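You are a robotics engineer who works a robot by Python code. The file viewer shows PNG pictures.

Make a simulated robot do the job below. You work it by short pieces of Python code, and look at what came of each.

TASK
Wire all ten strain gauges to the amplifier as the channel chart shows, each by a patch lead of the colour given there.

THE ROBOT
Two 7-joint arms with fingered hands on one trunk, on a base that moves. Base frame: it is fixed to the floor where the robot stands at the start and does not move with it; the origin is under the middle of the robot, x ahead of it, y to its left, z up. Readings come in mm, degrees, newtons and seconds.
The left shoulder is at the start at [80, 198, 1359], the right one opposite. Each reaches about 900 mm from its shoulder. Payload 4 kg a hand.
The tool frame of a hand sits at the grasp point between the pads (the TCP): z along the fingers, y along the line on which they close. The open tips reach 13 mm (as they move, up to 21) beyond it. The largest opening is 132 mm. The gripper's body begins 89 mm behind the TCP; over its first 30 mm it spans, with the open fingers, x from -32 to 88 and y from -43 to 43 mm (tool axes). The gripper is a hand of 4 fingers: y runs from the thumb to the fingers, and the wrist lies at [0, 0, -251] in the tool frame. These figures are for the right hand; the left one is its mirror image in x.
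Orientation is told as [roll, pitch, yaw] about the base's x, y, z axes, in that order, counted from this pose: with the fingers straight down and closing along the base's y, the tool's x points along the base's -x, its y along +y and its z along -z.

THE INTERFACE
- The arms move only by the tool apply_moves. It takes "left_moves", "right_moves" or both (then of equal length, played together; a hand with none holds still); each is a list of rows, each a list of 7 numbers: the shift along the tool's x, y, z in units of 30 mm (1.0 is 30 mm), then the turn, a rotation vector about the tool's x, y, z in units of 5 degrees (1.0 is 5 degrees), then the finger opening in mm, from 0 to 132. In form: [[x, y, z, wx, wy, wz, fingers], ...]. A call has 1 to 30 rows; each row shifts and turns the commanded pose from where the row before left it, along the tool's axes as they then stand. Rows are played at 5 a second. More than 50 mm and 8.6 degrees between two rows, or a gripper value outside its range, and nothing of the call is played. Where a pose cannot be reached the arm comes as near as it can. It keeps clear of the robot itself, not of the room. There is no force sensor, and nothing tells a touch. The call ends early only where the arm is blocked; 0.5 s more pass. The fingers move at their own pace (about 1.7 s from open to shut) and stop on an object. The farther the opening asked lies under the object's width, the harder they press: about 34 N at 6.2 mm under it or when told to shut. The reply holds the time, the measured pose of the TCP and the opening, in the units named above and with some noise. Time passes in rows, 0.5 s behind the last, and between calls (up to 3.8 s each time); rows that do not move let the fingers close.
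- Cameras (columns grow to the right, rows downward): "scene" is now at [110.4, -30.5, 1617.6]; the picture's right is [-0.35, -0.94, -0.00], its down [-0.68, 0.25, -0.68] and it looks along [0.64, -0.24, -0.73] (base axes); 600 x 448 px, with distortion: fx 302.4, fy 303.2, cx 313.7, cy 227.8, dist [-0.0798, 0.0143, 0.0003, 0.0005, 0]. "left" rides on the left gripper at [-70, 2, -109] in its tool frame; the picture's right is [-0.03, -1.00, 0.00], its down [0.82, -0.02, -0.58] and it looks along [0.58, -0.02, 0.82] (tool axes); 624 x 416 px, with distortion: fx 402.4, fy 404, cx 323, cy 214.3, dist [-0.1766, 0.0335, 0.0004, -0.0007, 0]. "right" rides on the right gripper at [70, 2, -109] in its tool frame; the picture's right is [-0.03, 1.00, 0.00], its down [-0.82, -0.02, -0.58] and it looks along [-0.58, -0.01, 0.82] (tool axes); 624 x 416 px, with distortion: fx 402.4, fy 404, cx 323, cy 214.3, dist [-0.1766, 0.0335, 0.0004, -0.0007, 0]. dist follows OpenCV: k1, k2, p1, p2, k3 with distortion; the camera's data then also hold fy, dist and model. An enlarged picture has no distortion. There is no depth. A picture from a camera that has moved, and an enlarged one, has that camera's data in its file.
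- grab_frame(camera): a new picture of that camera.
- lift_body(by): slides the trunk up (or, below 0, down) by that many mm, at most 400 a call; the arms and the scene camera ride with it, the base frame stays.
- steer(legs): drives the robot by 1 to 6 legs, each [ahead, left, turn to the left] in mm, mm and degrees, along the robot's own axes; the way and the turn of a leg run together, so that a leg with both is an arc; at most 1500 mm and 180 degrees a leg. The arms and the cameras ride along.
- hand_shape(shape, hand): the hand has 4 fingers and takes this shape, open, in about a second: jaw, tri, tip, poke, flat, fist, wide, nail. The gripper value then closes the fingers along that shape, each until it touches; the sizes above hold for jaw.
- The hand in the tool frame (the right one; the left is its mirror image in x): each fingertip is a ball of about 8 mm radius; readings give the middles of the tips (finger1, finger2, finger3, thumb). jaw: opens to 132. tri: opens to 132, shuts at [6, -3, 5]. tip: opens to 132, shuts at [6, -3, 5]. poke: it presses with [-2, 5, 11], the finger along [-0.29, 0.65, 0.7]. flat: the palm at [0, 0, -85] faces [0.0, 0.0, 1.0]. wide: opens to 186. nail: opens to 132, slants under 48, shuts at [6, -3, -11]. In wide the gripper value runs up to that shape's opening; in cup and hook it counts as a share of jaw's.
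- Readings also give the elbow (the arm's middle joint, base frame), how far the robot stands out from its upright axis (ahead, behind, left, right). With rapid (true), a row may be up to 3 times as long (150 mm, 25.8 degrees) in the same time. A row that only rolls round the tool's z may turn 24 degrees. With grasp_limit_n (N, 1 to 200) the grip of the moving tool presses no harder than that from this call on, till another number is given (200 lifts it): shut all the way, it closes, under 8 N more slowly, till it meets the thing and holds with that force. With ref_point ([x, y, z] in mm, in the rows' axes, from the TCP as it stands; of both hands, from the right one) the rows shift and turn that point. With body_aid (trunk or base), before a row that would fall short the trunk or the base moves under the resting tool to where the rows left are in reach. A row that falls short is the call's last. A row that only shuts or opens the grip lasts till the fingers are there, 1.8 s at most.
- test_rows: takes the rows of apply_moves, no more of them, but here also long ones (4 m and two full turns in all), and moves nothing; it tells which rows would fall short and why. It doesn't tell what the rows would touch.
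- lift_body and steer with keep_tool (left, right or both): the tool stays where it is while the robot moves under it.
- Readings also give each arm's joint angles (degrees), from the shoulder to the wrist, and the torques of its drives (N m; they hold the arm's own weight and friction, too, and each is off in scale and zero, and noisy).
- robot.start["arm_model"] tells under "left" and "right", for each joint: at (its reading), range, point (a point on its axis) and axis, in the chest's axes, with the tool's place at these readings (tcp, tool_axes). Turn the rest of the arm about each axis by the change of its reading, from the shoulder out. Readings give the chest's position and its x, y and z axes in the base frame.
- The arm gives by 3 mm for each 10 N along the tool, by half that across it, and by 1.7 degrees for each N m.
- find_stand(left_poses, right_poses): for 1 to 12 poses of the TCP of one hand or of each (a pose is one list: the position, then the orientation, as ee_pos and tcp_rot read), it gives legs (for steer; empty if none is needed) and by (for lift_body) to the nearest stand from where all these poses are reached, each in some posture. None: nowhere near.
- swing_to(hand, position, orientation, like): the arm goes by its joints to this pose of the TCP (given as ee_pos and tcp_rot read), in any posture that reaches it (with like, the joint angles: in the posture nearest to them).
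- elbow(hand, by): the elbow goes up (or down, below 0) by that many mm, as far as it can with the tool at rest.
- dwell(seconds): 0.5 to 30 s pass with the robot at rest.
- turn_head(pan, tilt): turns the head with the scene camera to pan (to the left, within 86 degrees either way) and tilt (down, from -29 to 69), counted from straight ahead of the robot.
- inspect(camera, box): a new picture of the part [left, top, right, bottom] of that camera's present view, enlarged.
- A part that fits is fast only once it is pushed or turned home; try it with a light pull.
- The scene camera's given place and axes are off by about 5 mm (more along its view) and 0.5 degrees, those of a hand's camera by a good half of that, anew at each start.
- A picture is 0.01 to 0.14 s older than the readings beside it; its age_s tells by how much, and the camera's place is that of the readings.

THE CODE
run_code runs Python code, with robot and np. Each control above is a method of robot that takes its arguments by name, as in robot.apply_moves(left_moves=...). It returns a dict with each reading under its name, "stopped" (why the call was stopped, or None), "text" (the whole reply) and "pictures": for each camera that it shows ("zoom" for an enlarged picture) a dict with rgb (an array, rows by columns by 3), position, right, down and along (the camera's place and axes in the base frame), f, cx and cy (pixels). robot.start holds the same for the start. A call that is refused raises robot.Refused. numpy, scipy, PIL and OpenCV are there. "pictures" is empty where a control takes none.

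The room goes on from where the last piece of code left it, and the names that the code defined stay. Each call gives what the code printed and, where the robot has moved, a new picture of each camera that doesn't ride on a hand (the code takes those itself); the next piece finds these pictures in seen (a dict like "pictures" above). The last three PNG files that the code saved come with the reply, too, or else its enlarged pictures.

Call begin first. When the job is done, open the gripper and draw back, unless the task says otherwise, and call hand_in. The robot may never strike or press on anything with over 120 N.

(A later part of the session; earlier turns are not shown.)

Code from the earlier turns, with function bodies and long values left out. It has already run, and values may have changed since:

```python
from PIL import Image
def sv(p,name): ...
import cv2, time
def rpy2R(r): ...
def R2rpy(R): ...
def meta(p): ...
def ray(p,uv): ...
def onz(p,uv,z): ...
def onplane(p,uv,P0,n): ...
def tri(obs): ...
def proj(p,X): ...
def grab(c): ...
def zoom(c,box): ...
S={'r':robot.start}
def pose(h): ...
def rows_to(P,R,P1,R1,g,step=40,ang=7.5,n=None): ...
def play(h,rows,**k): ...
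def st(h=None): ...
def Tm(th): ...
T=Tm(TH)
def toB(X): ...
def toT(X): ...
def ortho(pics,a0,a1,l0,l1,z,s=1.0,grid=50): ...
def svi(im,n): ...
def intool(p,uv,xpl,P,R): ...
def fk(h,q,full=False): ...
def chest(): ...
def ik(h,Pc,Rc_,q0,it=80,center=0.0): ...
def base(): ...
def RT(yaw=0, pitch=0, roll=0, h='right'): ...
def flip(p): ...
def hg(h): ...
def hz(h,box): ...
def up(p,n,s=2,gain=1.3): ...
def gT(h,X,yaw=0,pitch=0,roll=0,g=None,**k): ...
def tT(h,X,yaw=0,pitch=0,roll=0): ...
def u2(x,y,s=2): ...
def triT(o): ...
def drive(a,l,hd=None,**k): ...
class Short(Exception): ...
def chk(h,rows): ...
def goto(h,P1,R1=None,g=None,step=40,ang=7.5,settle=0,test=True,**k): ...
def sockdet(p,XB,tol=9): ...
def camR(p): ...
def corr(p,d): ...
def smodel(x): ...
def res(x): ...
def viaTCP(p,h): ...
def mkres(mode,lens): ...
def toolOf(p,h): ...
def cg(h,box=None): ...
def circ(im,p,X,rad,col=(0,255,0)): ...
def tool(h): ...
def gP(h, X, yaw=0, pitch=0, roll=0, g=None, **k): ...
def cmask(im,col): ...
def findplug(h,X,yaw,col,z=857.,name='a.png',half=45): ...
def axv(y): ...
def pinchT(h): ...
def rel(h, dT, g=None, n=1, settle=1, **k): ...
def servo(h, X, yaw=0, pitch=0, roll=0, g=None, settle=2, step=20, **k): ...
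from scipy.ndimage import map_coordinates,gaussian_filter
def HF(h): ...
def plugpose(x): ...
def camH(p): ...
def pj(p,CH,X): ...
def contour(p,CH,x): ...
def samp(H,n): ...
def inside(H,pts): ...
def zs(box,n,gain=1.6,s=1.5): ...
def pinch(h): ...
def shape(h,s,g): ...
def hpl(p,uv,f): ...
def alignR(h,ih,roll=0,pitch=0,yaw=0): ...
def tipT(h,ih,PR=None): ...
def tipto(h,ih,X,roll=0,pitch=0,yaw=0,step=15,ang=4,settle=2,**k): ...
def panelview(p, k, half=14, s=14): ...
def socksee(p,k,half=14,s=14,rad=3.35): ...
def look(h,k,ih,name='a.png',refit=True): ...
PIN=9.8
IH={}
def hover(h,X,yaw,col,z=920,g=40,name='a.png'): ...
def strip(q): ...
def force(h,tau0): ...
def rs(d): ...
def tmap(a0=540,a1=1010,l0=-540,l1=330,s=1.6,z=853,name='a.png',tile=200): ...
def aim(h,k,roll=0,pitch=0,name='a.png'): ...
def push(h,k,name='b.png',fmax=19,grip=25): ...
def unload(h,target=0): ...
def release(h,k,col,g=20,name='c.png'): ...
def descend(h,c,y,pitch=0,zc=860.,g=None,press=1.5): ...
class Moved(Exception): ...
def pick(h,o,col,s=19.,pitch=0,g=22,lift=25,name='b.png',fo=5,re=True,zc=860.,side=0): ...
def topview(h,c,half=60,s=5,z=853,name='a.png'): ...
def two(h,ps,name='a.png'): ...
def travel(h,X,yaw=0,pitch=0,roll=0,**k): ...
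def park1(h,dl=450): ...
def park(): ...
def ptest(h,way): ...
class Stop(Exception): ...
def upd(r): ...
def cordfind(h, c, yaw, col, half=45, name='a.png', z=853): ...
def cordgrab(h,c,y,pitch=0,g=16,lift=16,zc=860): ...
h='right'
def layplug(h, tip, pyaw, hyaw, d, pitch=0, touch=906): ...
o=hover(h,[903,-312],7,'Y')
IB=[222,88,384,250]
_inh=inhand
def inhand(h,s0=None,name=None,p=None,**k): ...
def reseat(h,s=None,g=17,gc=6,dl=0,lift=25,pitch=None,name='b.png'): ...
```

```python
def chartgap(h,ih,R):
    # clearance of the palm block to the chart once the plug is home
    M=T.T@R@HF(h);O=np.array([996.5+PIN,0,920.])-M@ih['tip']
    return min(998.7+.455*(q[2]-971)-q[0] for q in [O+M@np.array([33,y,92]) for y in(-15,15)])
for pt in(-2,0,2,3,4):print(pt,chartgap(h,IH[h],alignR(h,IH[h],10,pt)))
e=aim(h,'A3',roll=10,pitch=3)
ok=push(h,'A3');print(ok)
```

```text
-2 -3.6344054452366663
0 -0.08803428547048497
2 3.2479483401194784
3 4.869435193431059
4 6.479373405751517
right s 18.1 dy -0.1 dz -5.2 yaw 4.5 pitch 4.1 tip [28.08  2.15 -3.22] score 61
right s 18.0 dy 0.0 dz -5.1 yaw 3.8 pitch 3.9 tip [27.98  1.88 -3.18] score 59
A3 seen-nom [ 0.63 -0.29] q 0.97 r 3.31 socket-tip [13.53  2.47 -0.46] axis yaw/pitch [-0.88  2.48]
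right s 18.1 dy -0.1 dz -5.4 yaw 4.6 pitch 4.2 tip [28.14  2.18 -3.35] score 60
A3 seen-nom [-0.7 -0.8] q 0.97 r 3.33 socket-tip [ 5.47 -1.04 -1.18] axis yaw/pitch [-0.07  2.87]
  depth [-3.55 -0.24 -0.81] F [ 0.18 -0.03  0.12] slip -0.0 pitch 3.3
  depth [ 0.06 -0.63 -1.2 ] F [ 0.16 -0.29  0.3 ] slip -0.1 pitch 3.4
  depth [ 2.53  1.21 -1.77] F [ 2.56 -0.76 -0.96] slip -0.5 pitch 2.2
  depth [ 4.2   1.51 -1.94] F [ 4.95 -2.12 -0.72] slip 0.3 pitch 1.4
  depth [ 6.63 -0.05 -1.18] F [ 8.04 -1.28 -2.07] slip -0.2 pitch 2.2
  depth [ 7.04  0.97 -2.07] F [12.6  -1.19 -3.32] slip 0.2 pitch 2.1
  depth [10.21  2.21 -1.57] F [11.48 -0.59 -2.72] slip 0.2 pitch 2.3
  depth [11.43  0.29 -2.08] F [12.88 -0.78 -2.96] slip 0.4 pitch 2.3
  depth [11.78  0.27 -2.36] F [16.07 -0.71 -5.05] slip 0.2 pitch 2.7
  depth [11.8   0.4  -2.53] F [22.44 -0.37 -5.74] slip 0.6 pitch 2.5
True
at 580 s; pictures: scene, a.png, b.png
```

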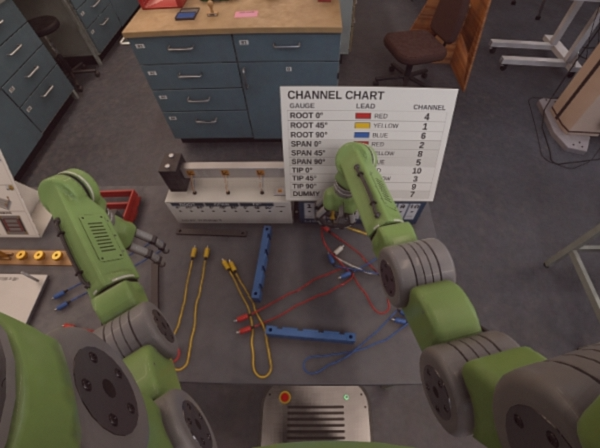

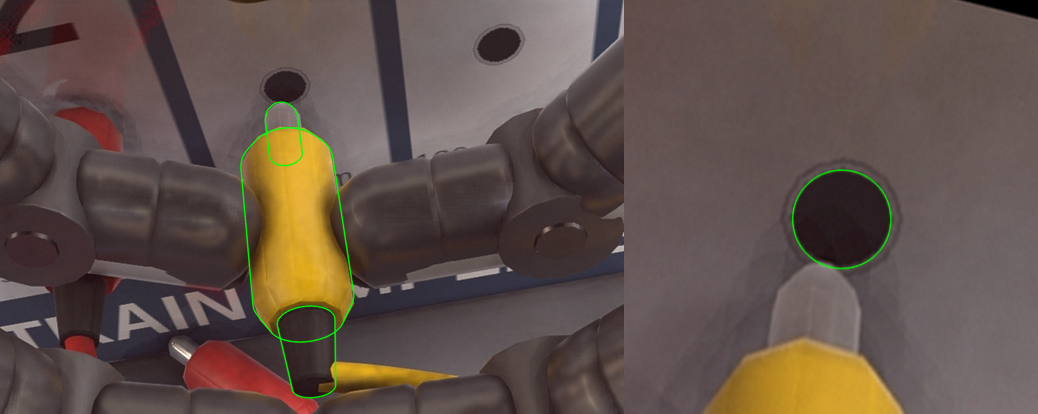

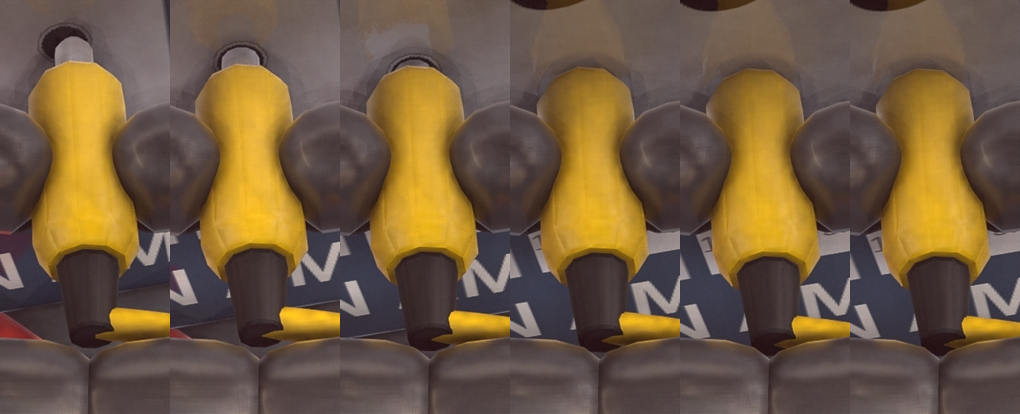

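```python
release(h,'A3','Y',g=18)
park1(h,480);M=tmap(a0=620,l1=130,s=2)
```

```text
pull [-6.63 -0.9   1.62] moved -0.2
at 592 s; pictures: scene, c.png, a.png
```

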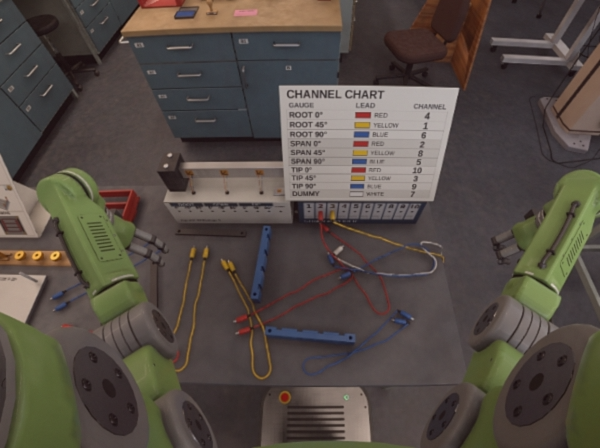

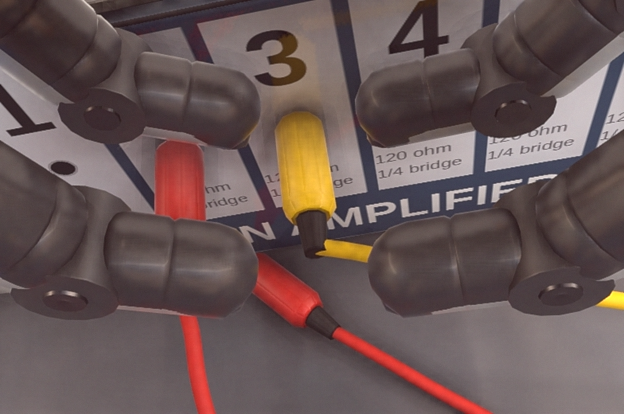

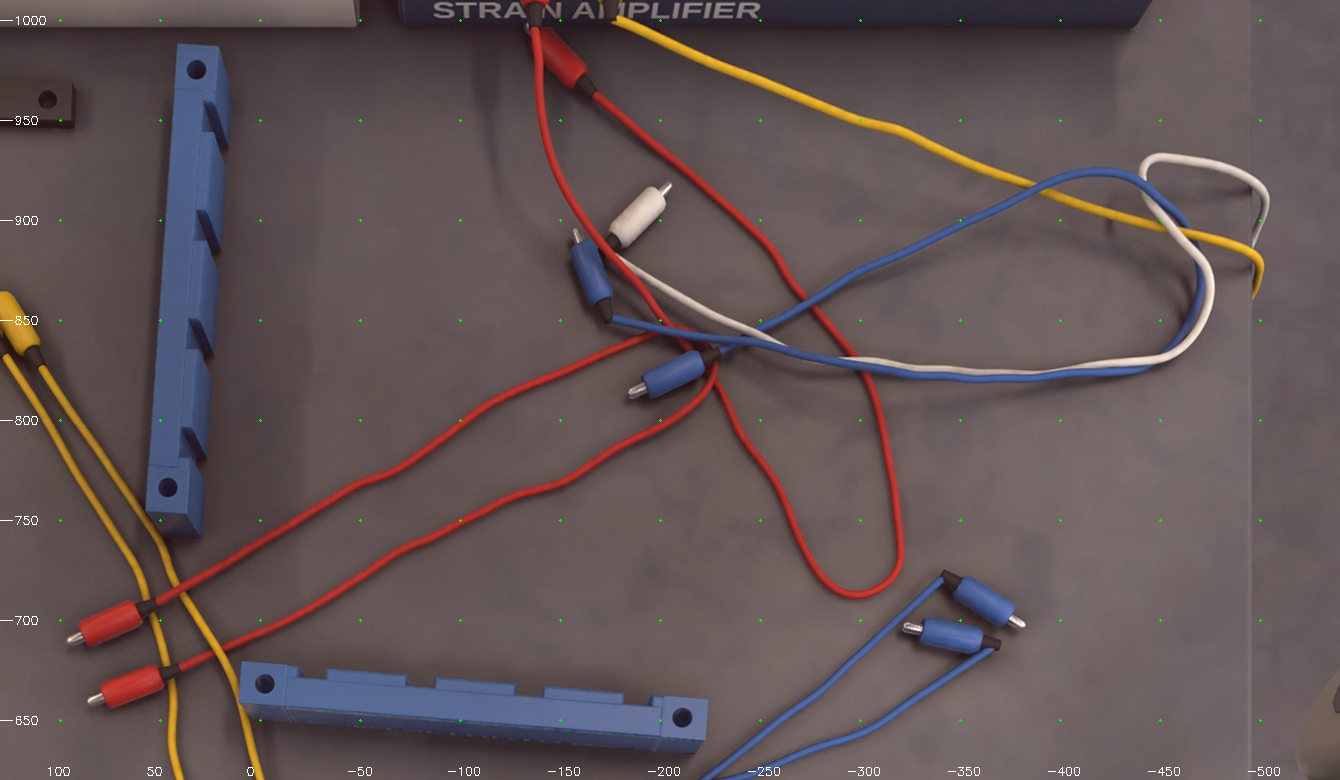

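```python
def small(n,f=.66):
    im=Image.open(n);im.resize((int(im.width*f),int(im.height*f)),Image.LANCZOS).save(n)
def descend(h,c,y,pitch=0,zc=860.,g=None,press=1.5,roll=0):
    servo(h,[*c,zc+9],y,pitch,roll,g=g,step=10,settle=2)
    X=pinchT(h)[0];rel(h,np.r_[c,zc+3]-X,settle=1);tau0=np.array(S['r'][h+'_joint torques'])
    X=pinchT(h)[0];d=np.r_[c,zc-press]-X;d[:2]*=.7;rel(h,d,settle=1)
    print('down',pinchT(h)[0],'aim',c,'F',force(h,tau0))
def hover(h,X,yaw,col,z=920,g=40,name='a.png'):
    travel(h,[X[0],X[1],z],yaw,0,g=g,settle=2,step=30)
    o=findplug(h,X,yaw,col,name=name)
    if name:small(name)
    return o
def pick(h,o,col,s=20.,pitch=0,roll=0,g=20,lift=25,name='b.png',re=True,dzc=0):
    rr=np.radians(roll);zc=849.5+(g/2+3)*abs(np.sin(rr))+10.5*np.cos(rr)+dzc
    def tgt(o):return o[0]-(s+2-o[2]/2)*axv(o[1])-6.5*np.sin(rr)*axv(o[1]+90),o[1]
    c,y=tgt(o);servo(h,[*c,890],y,pitch,roll,g=max(g,24))
    if re:
        o2=findplug(h,o[0],y,col,name=None)
        if o2 is None or abs(o2[2]-o[2])>2.5 or np.linalg.norm(o2[0]-o[0])>6:
            up(cg(h),'c.png',1);raise Moved(str(o2))
        o=o2
    c,y=tgt(o)
    descend(h,c,y,pitch,zc=zc,press=1,roll=roll,g=g)
    pd=cg(h,[198,90,408,290])
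    r=rel(h,[0,0,0],g=6,settle=4,grasp_limit_n=5)
    r=rel(h,[0,0,lift],n=max(1,int(lift/8)),settle=1)
    j1=inhand(h,s,dz0=-6);print(r['t'],np.array(r[h+'_fingertips'])[:,1:].ravel())
    IH[h]=j1|{'s0':j1['x'][0],'dz0':-6}
    if name:svi(np.hstack([np.clip(pd['rgb']*1.5,0,255).astype(np.uint8),j1['v']]),name);small(name)
    return IH[h]
h='left'
travel(h,[850,-100,990],10,0)
o=hover(h,[875,-165],20,'B')
```

```text
plug [ 872.21 -164.74] yaw 21.0 L 31.8 W 13.2
at 597 s; pictures: scene, a.png
```

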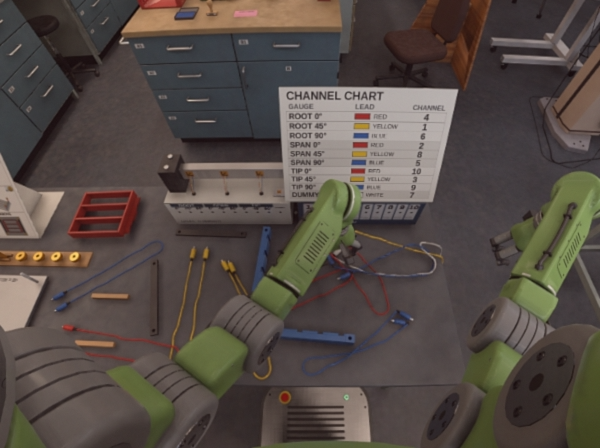

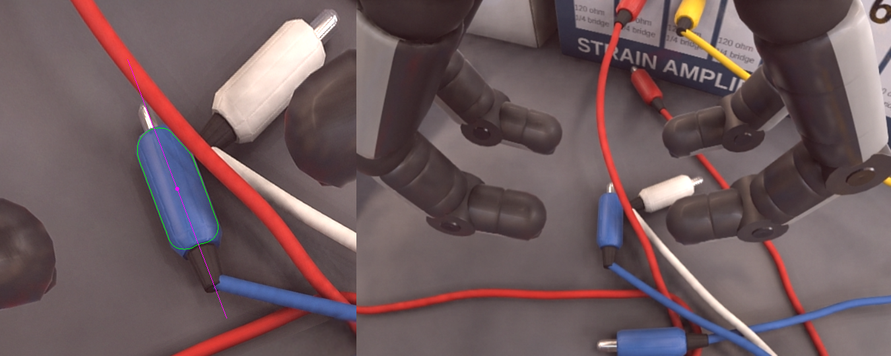

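```python
def close_lift(h,s,lift=25,pd=None,name='b.png'):
    if pd is None:pd=cg(h,[198,90,408,290])
    r=rel(h,[0,0,0],g=6,settle=4,grasp_limit_n=5)
    r=rel(h,[0,0,lift],n=max(1,int(lift/8)),settle=1)
    j1=inhand(h,s,dz0=-6);print(r['t'],np.array(r[h+'_fingertips'])[:,1:].ravel())
    IH[h]=j1|{'s0':j1['x'][0],'dz0':-6}
    if name:svi(np.hstack([np.clip(pd['rgb']*1.5,0,255).astype(np.uint8),j1['v']]),name);small(name)
y=o[1];c=o[0]-(20+2-o[2]/2)*axv(y)+2*axv(y+90)
servo(h,[*(c+20*axv(y+90)),900],y,-3,-18,g=20)
servo(h,[*(c+20*axv(y+90)),872],y,-3,-18,step=10);p0=cg(h,[198,90,408,290])
servo(h,[*c,872],y,-3,-18,step=7);p1=cg(h,[198,90,408,290])
two(h,[p0,p1]);small('a.png')
```

```text
at 601 s; pictures: scene, a.png
```

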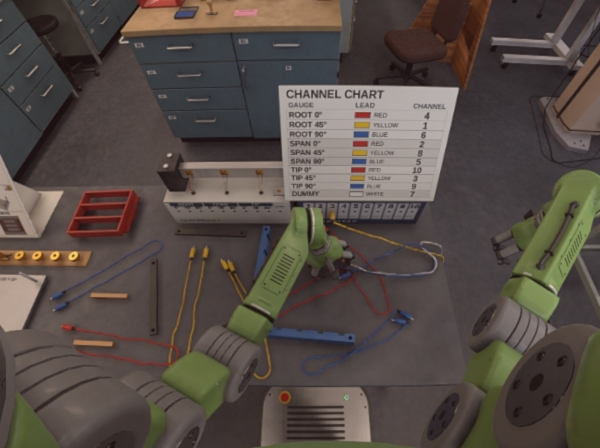

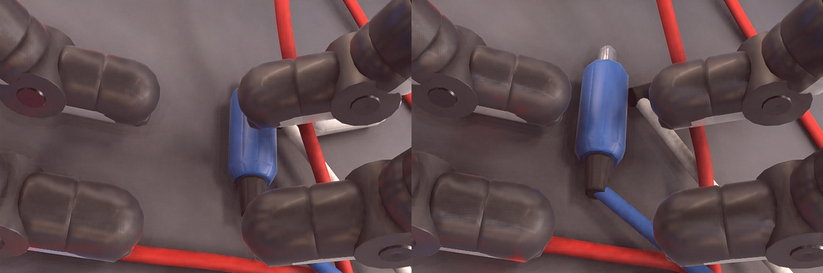

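```python
servo(h,[*c,862.5],y-4,-3,-18,step=5,settle=1);print(pinchT(h)[0])
close_lift(h,20)
```

```text
[ 865.77 -165.21  866.09]
left s 19.2 dy -0.0 dz -10.7 yaw 0.0 pitch 6.8 tip [30.04  0.   -7.17] score 45
604.5 [ 10.6 -11.4  11.  -10.  -12.3 -10.1 -11.1 -10.2]
at 605 s; pictures: scene, b.png
```

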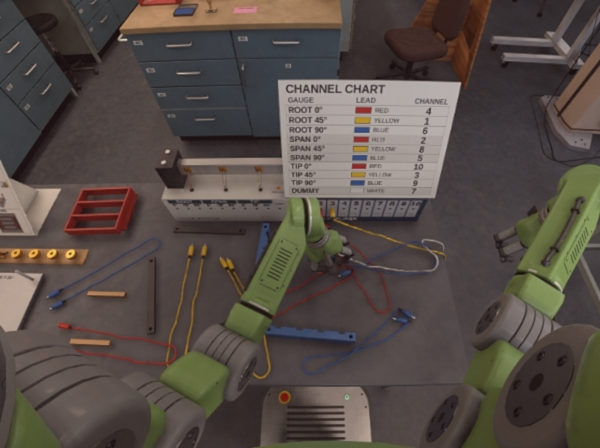

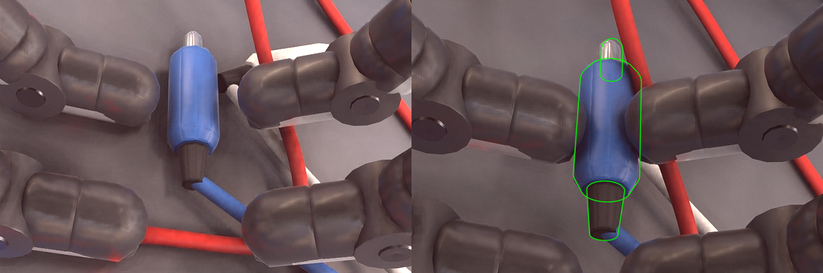

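```python
gP(h,[868,-60,885],5,-1,0,step=12,ang=4)
def reseat(h,s=None,g=17,dl=0,lift=25,pitch=0,name='b.png',touch=865):
    X,R=pinchT(h);M=T.T@R@HF(h);y=np.degrees(np.arctan2(M[1,0],M[0,0]))
    servo(h,[X[0],X[1],touch],y,pitch,step=8,settle=1)
    rel(h,[0,0,0],g=g,settle=2)
    d=(0 if s is None else IH[h]['x'][0]-s)*axv(y)+dl*axv(y+90);z=pinchT(h)[0][2];rel(h,[*d,858.5+max(0,pitch)*.63-z],settle=1)
    close_lift(h,IH[h]['x'][0] if s is None else s,lift,name=name)
reseat(h,s=20)
```

```text
left s 19.9 dy 1.9 dz -4.3 yaw 3.3 pitch -6.1 tip [28.89  3.6  -7.4 ] score 21
612.4 [  9.6 -12.4  14.4 -11.7 -13.  -11.5 -10.6 -12.7]
at 612 s; pictures: scene, b.png
```

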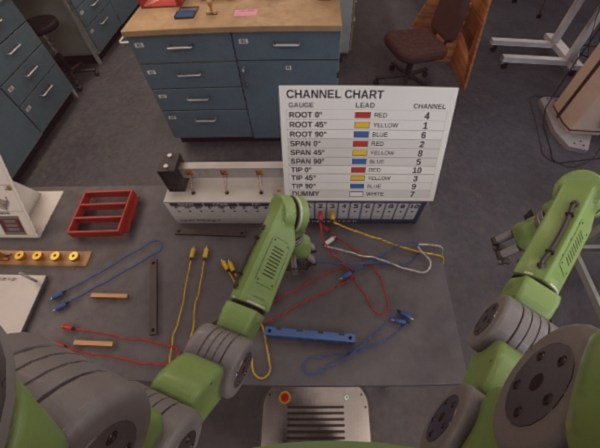

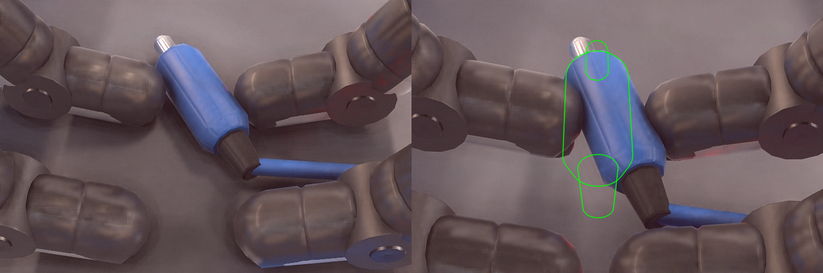

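```python
X=pinchT(h)[0]
servo(h,[X[0],X[1]-22,861],12,0,step=8,settle=1)
rel(h,[0,0,0],g=18,settle=2)
X=pinchT(h)[0];servo(h,[X[0],X[1],858.5],22,0,step=8,settle=1)
close_lift(h,19)
```

```text
left s 17.4 dy -0.5 dz -5.7 yaw 11.3 pitch 1.5 tip [26.91  4.89 -5.01] score 54
619.1 [ 10.5 -11.2  11.7 -10.4 -12.8  -9.4 -10.7 -11.7]
at 619 s; pictures: scene, b.png
```

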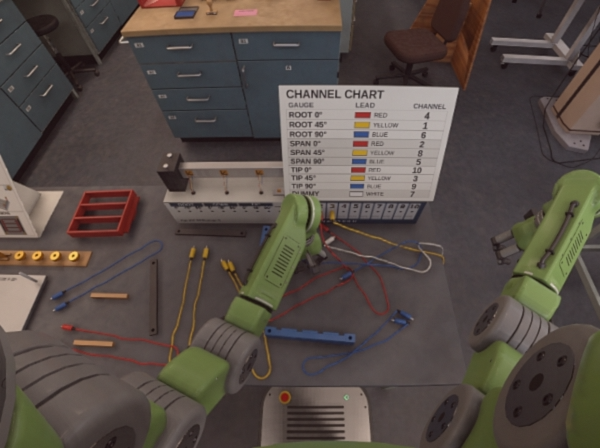

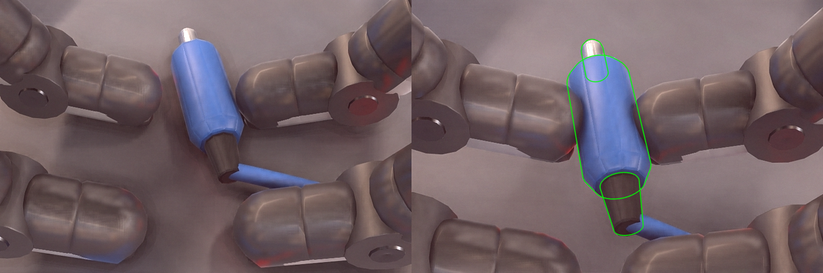

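```python
def firm(h,f=22,name='b.png'):
    rel(h,[0,0,0],g=0,settle=4,grasp_limit_n=f)
    ih=IH[h];j=inhand(h,ih['s0'],dz0=-6,x0=ih['x']);IH[h]=j|{'s0':j['x'][0],'dz0':-6}
    rel(h,[0,0,0],settle=0,grasp_limit_n=10)
    if name:svi(j['v'],name);small(name)
rel(h,[0,0,30],n=3,settle=0);firm(h)
gP(h,[880,-40,985],10,0,step=15)
gP(h,[905,60,1000],0,0,step=12,settle=1)
j=inhand(h,IH[h]['s0'],dz0=-6,x0=IH[h]['x'])
zs([230,195,480,345],'a.png',s=1.5)
```

```text
left s 17.7 dy -0.6 dz -4.5 yaw 6.8 pitch 1.1 tip [27.44  2.63 -4.02] score 56
left s 17.5 dy -0.7 dz -5.1 yaw 6.7 pitch 1.3 tip [27.33  2.48 -4.45] score 52
at 627 s; pictures: scene, b.png, a.png
```

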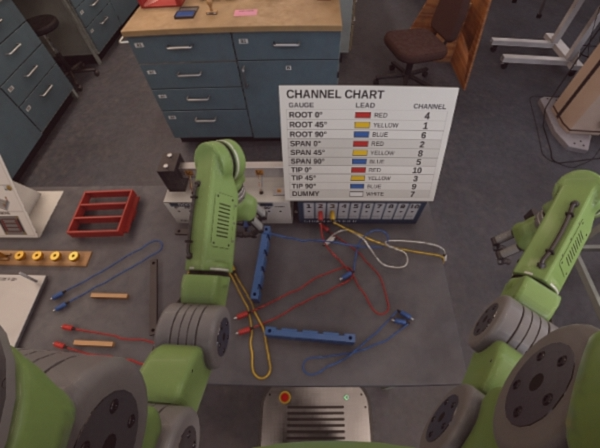

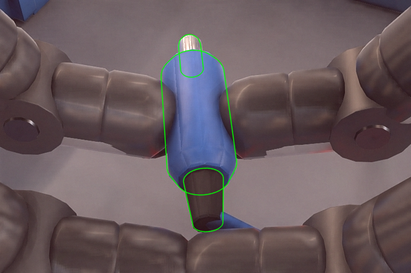

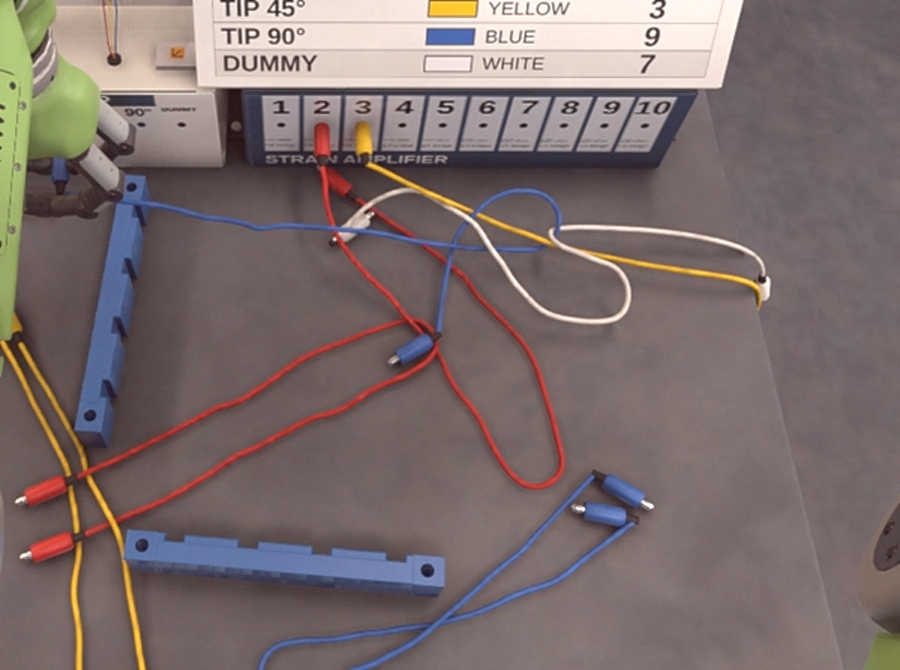

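```python
_aim=aim
def aim(h,k,roll=0,pitch=0,name='a.png'):
    if k[0]=='A':
        while chartgap(h,IH[h],alignR(h,IH[h],roll,pitch))<3.5:pitch+=.5
        print('plug pitch',pitch);assert pitch<=7
    e=_aim(h,k,roll,pitch,name)
    if name:small(name,.6)
    return e
def insert(h,k,col,roll=0,pitch=0,g=18):
    aim(h,k,roll,pitch)
    ok=push(h,k);small('b.png',.6)
    if ok: release(h,k,col,g=g);small('c.png',.7)
    print('inserted' if ok else 'NOT HOME');return ok
gP(h,[925,150,990],0,0,step=12)
gP(h,[935,122,945],-5,0,step=15)
insert(h,'G6','B')
```

```text
left s 17.3 dy -0.5 dz -4.9 yaw 6.2 pitch -0.1 tip [27.    2.42 -4.94] score 45
left s 17.5 dy -0.6 dz -5.1 yaw 5.9 pitch 0.3 tip [27.26  2.21 -4.91] score 45
G6 seen-nom [0.57 0.47] q 1.00 r 3.33 socket-tip [12.85  0.73  1.47] axis yaw/pitch [-0.06  0.09]
left s 18.2 dy -0.7 dz -5.9 yaw 6.0 pitch 1.3 tip [28.02  2.23 -5.27] score 45
G6 seen-nom [ 0.55 -0.58] q 0.99 r 3.33 socket-tip [ 4.54 -1.31  0.55] axis yaw/pitch [-0.1   1.01]
  depth [-2.83 -1.09  1.79] F [ 0.65 -0.42 -0.9 ] slip 0.5 pitch 1.1
  depth [-0.37 -0.96  1.51] F [ 0.79 -0.29 -0.66] slip 0.3 pitch 1.3
  depth [ 1.65 -0.14  1.13] F [-0.43 -0.06  0.79] slip 0.6 pitch 1.0
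  depth [ 4.76  0.01 -1.28] F [ 1.67 -1.09  1.32] slip 0.6 pitch -1.5
  depth [ 4.37 -1.05 -1.33] F [ 5.19 -1.54  0.39] slip 1.0 pitch -2.0
  depth [ 6.58  0.23 -3.38] F [ 8.43 -1.55  0.17] slip 0.5 pitch -2.7
  depth [ 6.74  1.18 -1.89] F [11.72 -1.8  -0.13] slip 0.5 pitch -2.0
  depth [10.24 -0.55 -2.15] F [ 8.8  -1.39  0.74] slip 1.0 pitch -2.4
  depth [12.98 -0.76 -3.78] F [12.35 -1.41  0.08] slip 0.8 pitch -2.5
  depth [13.26 -0.68 -4.12] F [16.97 -0.47 -0.32] slip 0.9 pitch -1.6
  depth [11.09 -0.44 -2.03] F [22.29 -0.83 -1.75] slip 1.6 pitch -0.8
pull [-4.94  1.06  4.33] moved -0.5
inserted
at 648 s; pictures: scene, a.png, b.png, c.png
```

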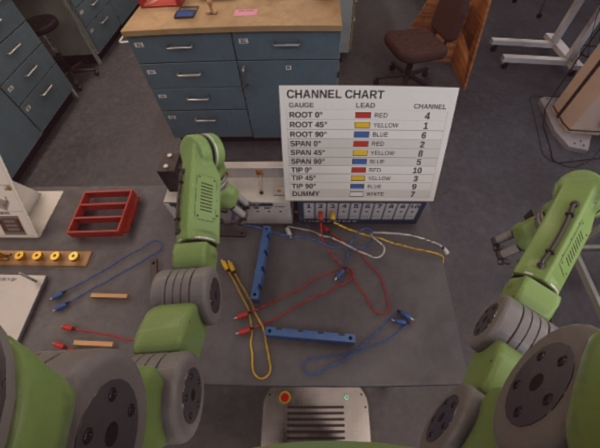

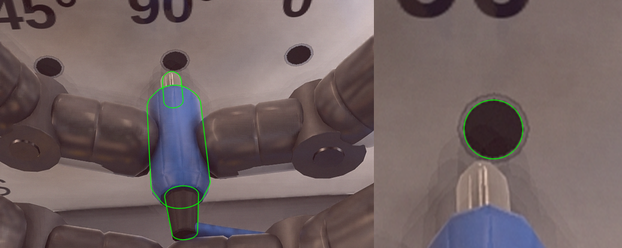

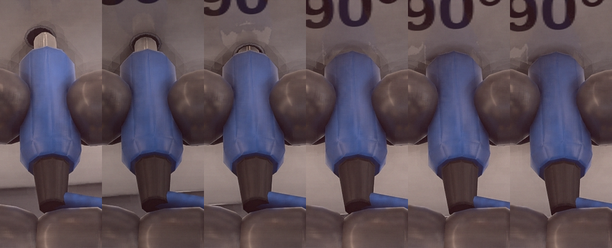

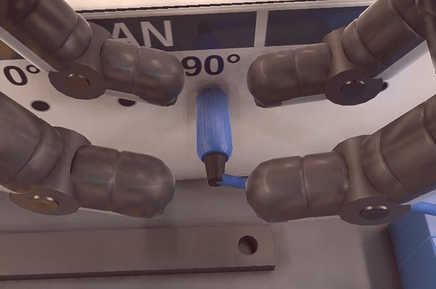

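```python
park1(h,480);M=tmap(a0=620,l1=200,s=1.7)
```

```text
at 651 s; pictures: scene, a.png
```

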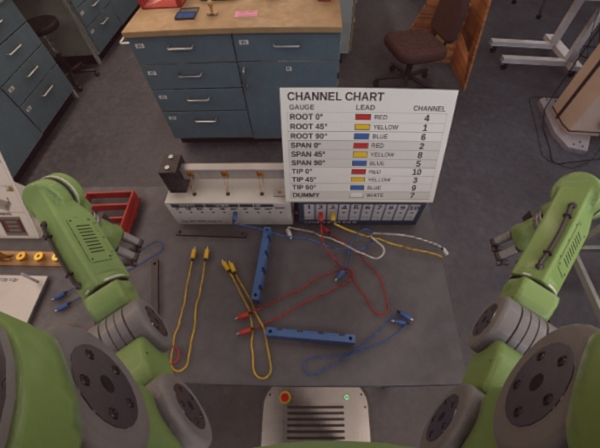

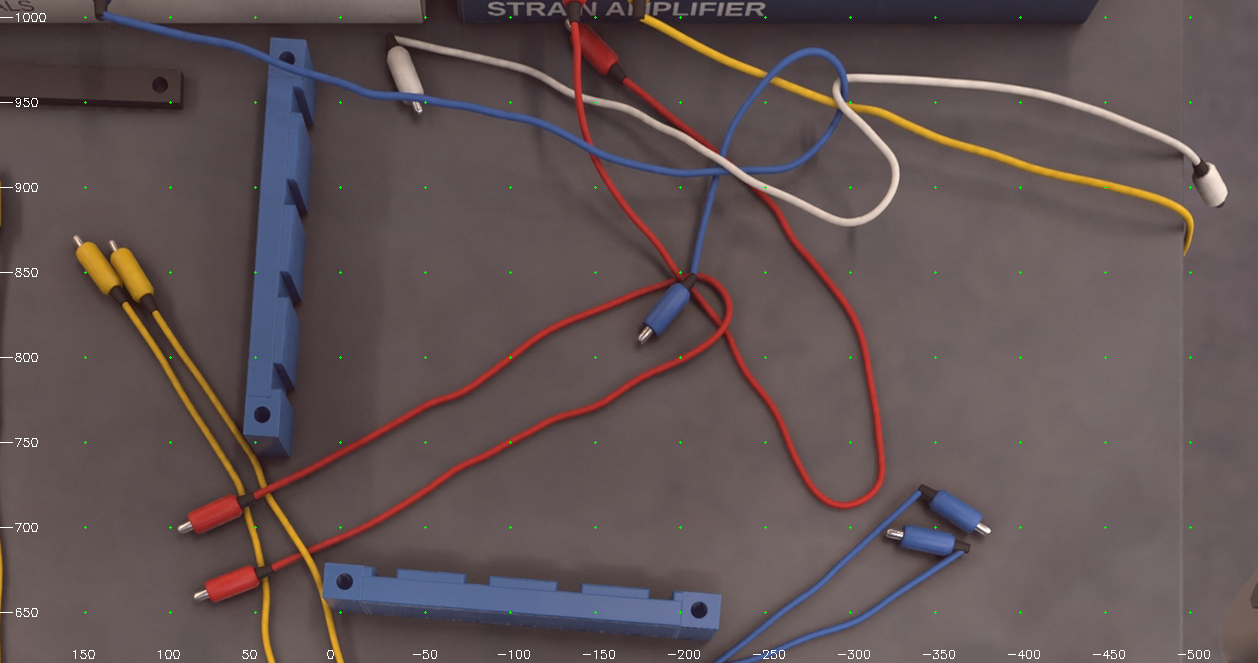

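```python
h='right'
travel(h,[860,-330,985],40,0,g=44)
gP(h,[880,-285,945],75,0,settle=2)
pA=cg(h);up(pA,'a.png',1.5)
gP(h,[850,-320,950],30,0,settle=2)
pB=cg(h);up(pB,'b.png',1.5)
```

```text
at 657 s; pictures: scene, a.png, b.png
```

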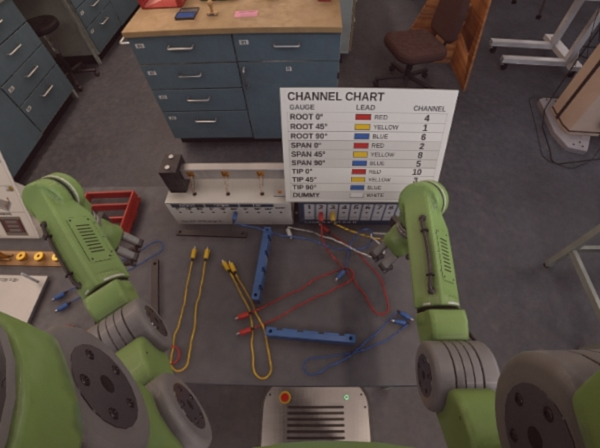

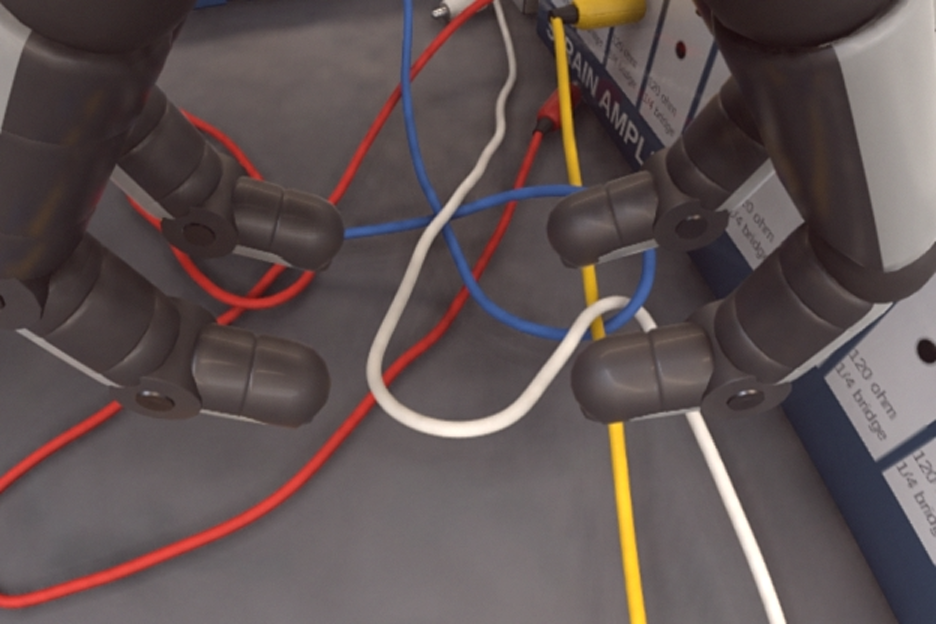

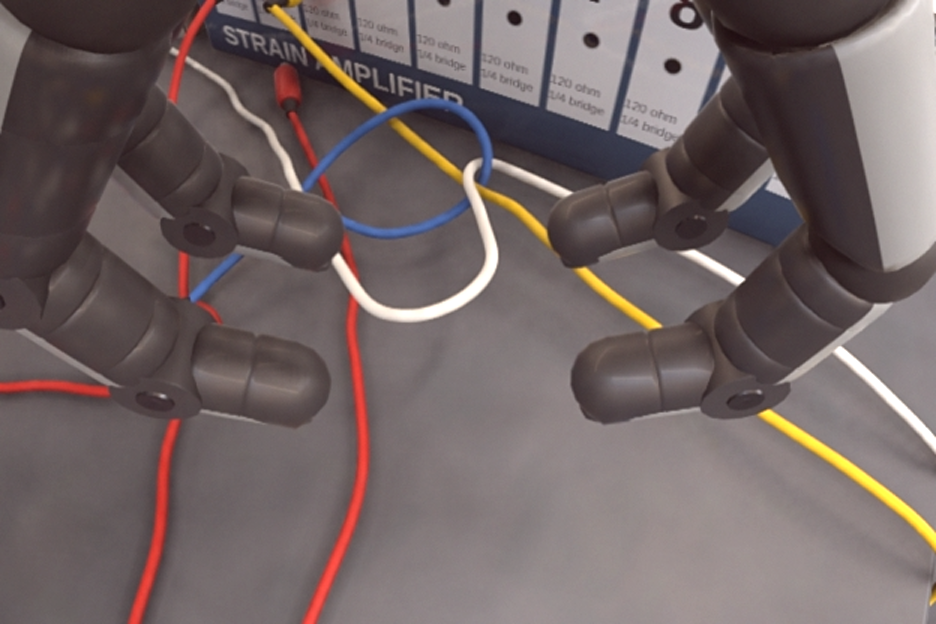

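```python
from scipy.ndimage import distance_transform_edt as edt
def cmask2(im,col):
    if col!='W':return cmask(im,col)
    f=im.astype(float);v=f.mean(2);return (v>cv2.medianBlur(im,21).mean(2)*1.25)&((f.max(2)-f.min(2))/(f.sum(2)+1)<0.08)
def cord3d(pA,uvs,others,col,zr=(850,960)):
    DT=[]
    for p in others:
        m=cmask2(p['rgb'],col);DT.append(gaussian_filter(edt(~m)-edt(m),.7))
    out=[]
    for uv in uvs:
        zs_=np.arange(*zr,.5);X=np.array([onz(pA,uv,z) for z in zs_]);c=0
        for p,D in zip(others,DT):
            q=proj(p,X);d=(X-p['position'])@p['along'];c=c+np.minimum(map_coordinates(D,[q[:,1],q[:,0]],order=1,mode='constant',cval=50)*d/p['f'],4)
        i=np.argmin(c);out.append(toT(X[i]));print(np.round(uv),out[-1],'cost %.1f'%c[i],'width %.1f'%((c<c[i]+.5).sum()*.5))
    return np.array(out)
q=cord3d(pA,[u2(*u,1.5) for u in [(436,228),(410,280),(388,328),(375,372),(400,413),(465,430),(520,408),(555,365),(590,315)]],[pB]+[m for m in M[1:] if 0<proj(m,toB([880,-290,860]))[0][0]<600 and 0<proj(m,toB([880,-290,860]))[0][1]<440],'W')
```

```text
[290. 152.] [ 891.35 -232.09  883.5 ] cost 6.1 width 4.0
[273. 186.] [ 876.61 -255.76  889.  ] cost 6.2 width 3.5
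[258. 218.] [ 865.92 -273.22  892.  ] cost -4.7 width 1.5
[250. 248.] [ 859.23 -287.76  894.5 ] cost -5.0 width 2.0
[266. 275.] [ 863.32 -297.63  886.5 ] cost -2.0 width 1.0
[310. 286.] [ 876.84 -313.39  901.5 ] cost 0.6 width 3.5
[346. 272.] [ 891.59 -311.77  902.  ] cost 0.3 width 2.5
[370. 243.] [ 906.25 -300.35  897.  ] cost -2.7 width 0.5
[393. 210.] [ 922.69 -287.09  895.5 ] cost -4.2 width 1.5
at 657 s; pictures: none, as the robot has not moved
```

```python
rel(h,[0,0,30],settle=0)
drive(310,-125)
gP(h,[877,-255,945],57,0,g=24,settle=1)
servo(h,[877,-255,895],57,0,step=12)
p0=cg(h,[198,90,408,290])
rel(h,[0,0,0],g=0,settle=5,grasp_limit_n=2)
p1=cg(h,[198,90,408,290]);two(h,[p0,p1],'b.png');small('b.png')
gP(h,[810,-275,905],48,0,step=15)
gP(h,[745,-300,900],40,0,step=15,settle=1)
up(cg(h),'a.png',1.2)
```

```text
base T [ 306.27 -125.66] -0.05000000000000071
at 667 s; pictures: scene, b.png, a.png
```

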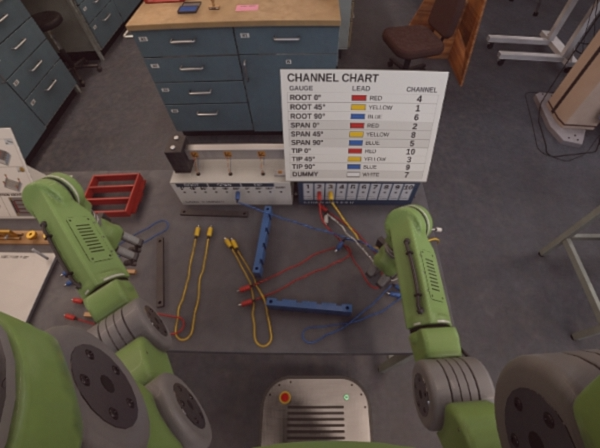

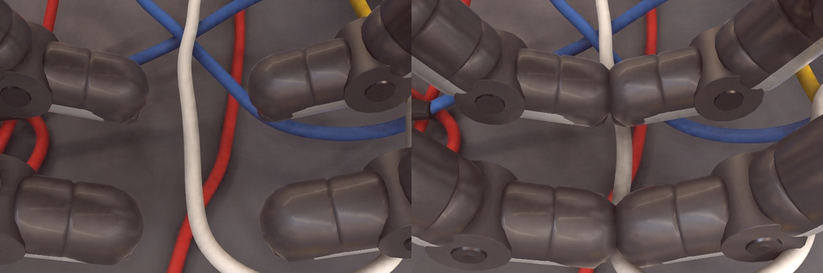

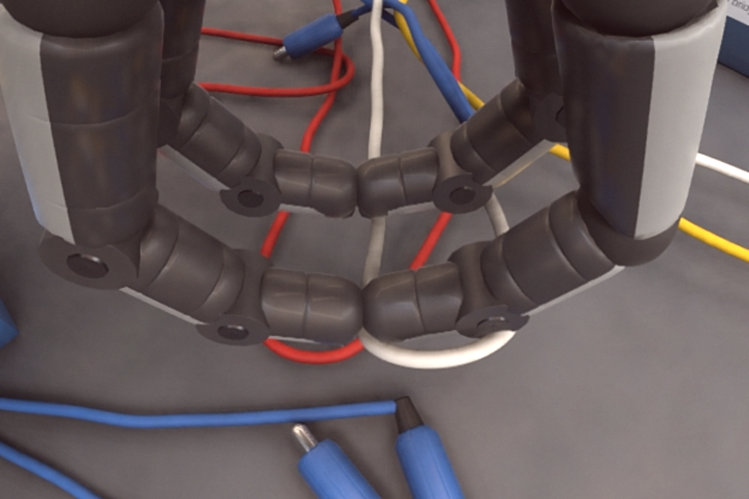

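```python
gP(h,[755,-275,872],50,0,step=12)
rel(h,[0,0,0],g=20,settle=2);rel(h,[0,0,60],n=3,g=30)
park1(h,480);M=tmap(a0=620,l1=200,s=1.7)
```

```text
at 679 s; pictures: scene, a.png
```

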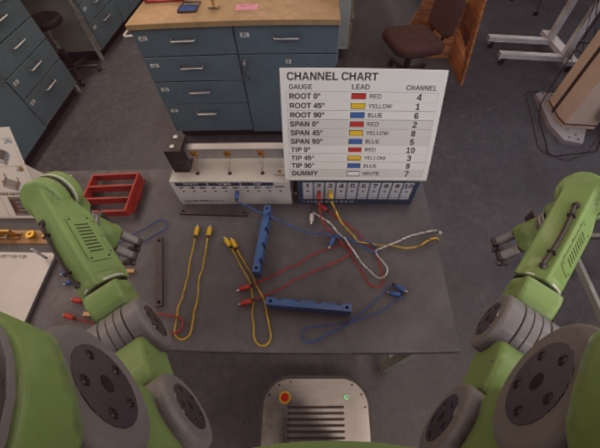

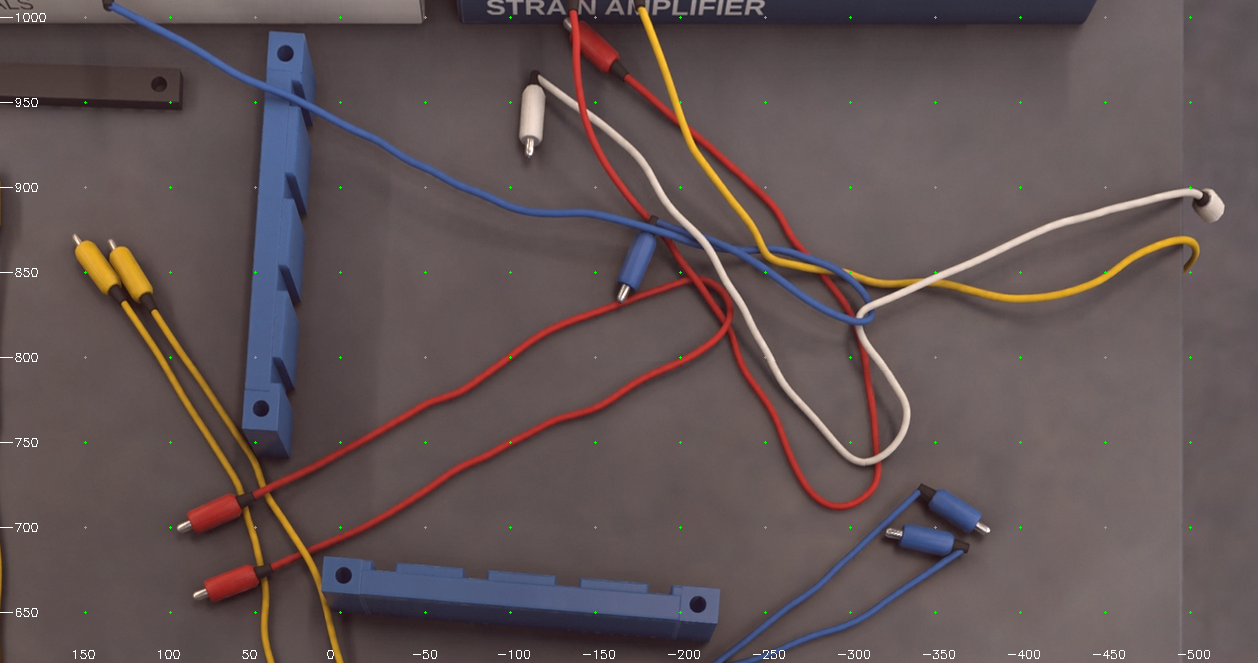

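```python
drive(370,-130)
travel(h,[860,-470,985],-40,0,g=44)
gP(h,[886,-463,925],-75,0,settle=2)
c,y=cordfind(h,[886,-463],-75,'W');small('a.png')
cordgrab(h,c,y,lift=32);small('b.png')
```

```text
base T [ 372.43 -130.94] -0.3500000000000014
cord [ 881.42 -464.23] -70.7484302908684
down [ 883.04 -464.81  858.77] aim [ 881.42 -464.23] F [-0.2  -0.18 -0.23]
at 691 s; pictures: scene, a.png, b.png
```

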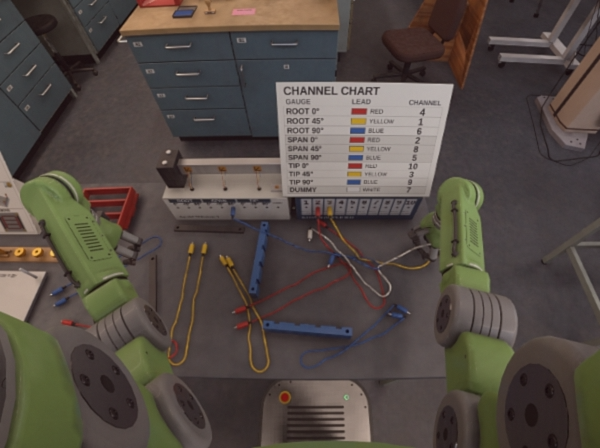

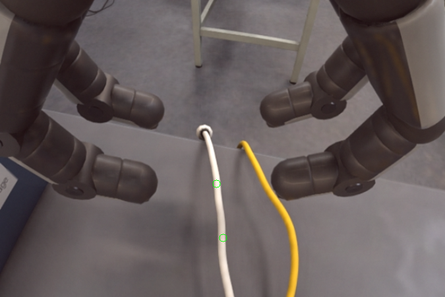

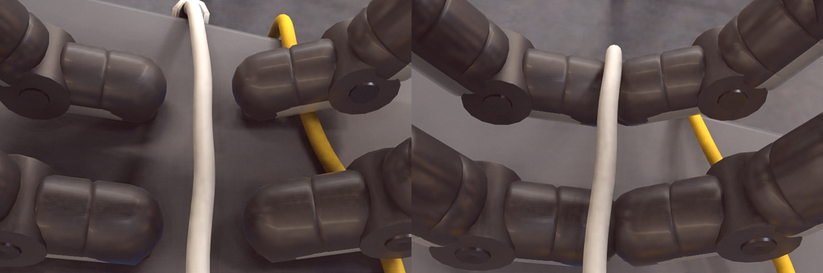

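```python
servo(h,[*c,862],y,0,step=10,settle=0)
rel(h,[0,0,0],g=16,settle=3)
servo(h,[*c,869],y,0,step=10,settle=1)
p0=cg(h,[198,90,408,290])
rel(h,[0,0,0],g=0,settle=4,grasp_limit_n=2)
rel(h,[0,0,32],n=4);two(h,[p0,cg(h,[198,90,408,290])],'b.png');small('b.png')
```

```text
at 701 s; pictures: scene, b.png
```

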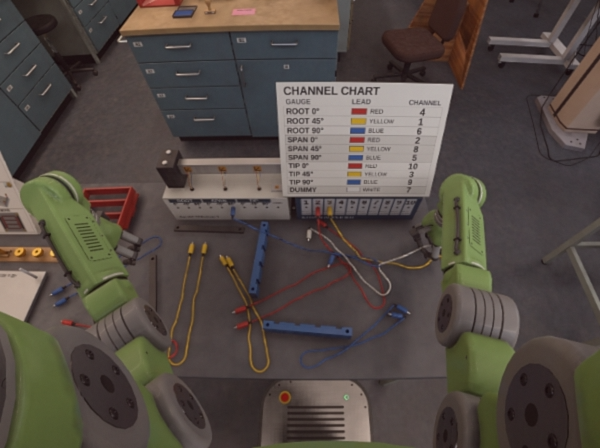

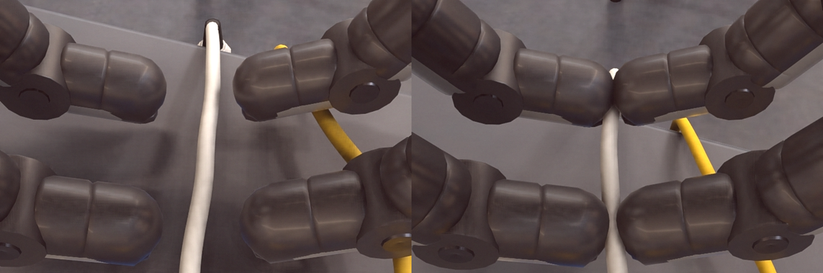

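```python
gP(h,[883,-464,945],y,0,step=15)
gP(h,[900,-370,945],-60,0,step=15)
layplug(h,[938,-400],0,-62,33,touch=918);small('a.png')
rel(h,[0,0,0],g=18,settle=3);rel(h,[0,0,55],n=3,g=40,settle=0)
o=hover(h,[905,-400],0,'W',name='b.png')
```

```text
plug [ 874.8  -439.91] yaw 1.8 L 29.0 W 10.1
at 717 s; pictures: scene, a.png, b.png
```

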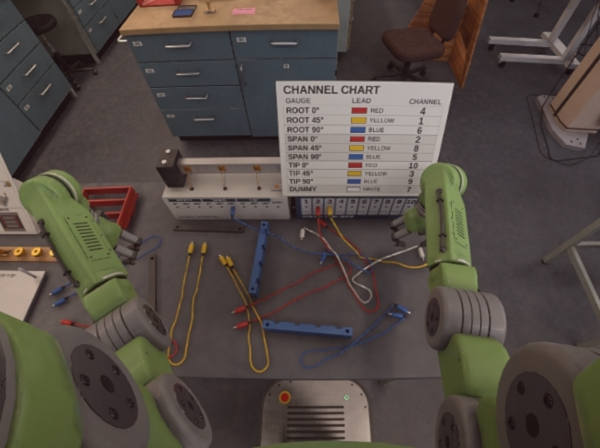

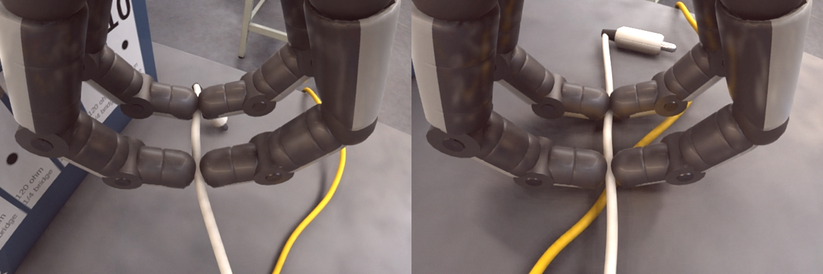

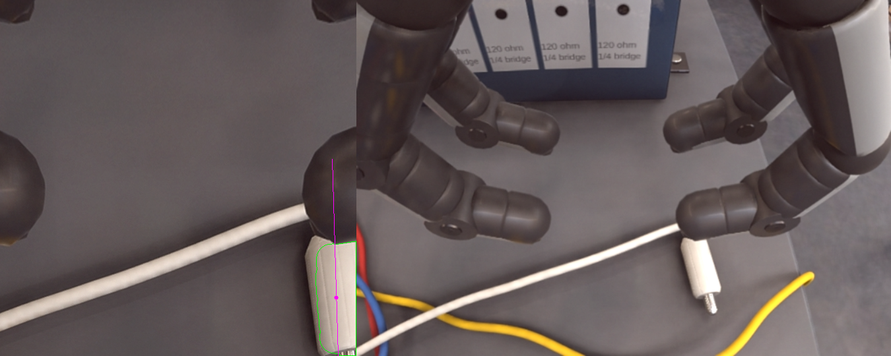

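```python
gP(h,[850,-440,950],90,0)
gP(h,[860,-441,940],150,0)
o=hover(h,[872,-441],185,'W');st(h)
```

```text
Traceback (most recent call last):
  File "code107", line 3, in <module>
    gP(h,[860,-441,940],150,0)
    ~~^^^^^^^^^^^^^^^^^^^^^^^^
  File "code26", line 9, in gP
    R=RT(yaw,pitch,roll,h);return goto(h,toB(X)-R@pinch(h),R,g,**k)
                                  ~~~~^^^^^^^^^^^^^^^^^^^^^^^^^^^^^
  File "code21", line 15, in goto
    if test:chk(h,rows)
            ~~~^^^^^^^^
  File "code21", line 9, in chk
    if 'every row is in reach' not in t: raise Short(t)
                                         ^^^^^^^^^^^^^^
Short: right hand would fall short: row 5, 6, 7, 8 (row 5: joint 7 at its end (1 is at the shoulder); short by 4.0 mm and 7.0 degrees; another posture of the arm reaches the last pose; with body_aid the robot looks for a place from which the rows are in reach)
right fingertips at the last pose, as now bent (base frame): [[644.0, -767.0, 939.0], [622.0, -738.0, 938.0], [665.0, -704.0, 939.0], [688.0, -732.0, 939.0]]
at 720 s; pictures: scene
```

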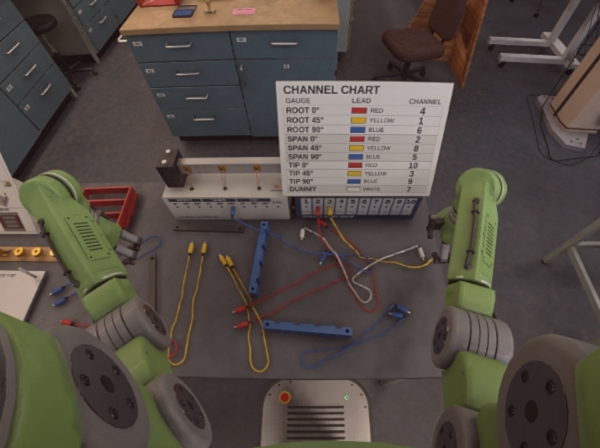

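```python
gP(h,[860,-441,950],0,0)
gP(h,[860,-441,950],-100,0)
gP(h,[860,-441,940],-160,0)
o=hover(h,[872,-441],-175,'W');st(h)
```

```text
plug [ 869.02 -442.72] yaw -172.5 L 31.7 W 13.2
right [672.9, -731.5, 911.4] [0.1, 0.1, 163.7] g 38.6 q [14.5, -5.5, 77.4, 12.5, 31.3, -101.3, 102.1] elb [425.0, -557.4, 1229.9]
t 729.8 base [299.6, -256.3, -21.5] chest [300.9, -253.3, 1413.8]
at 730 s; pictures: scene, a.png
```

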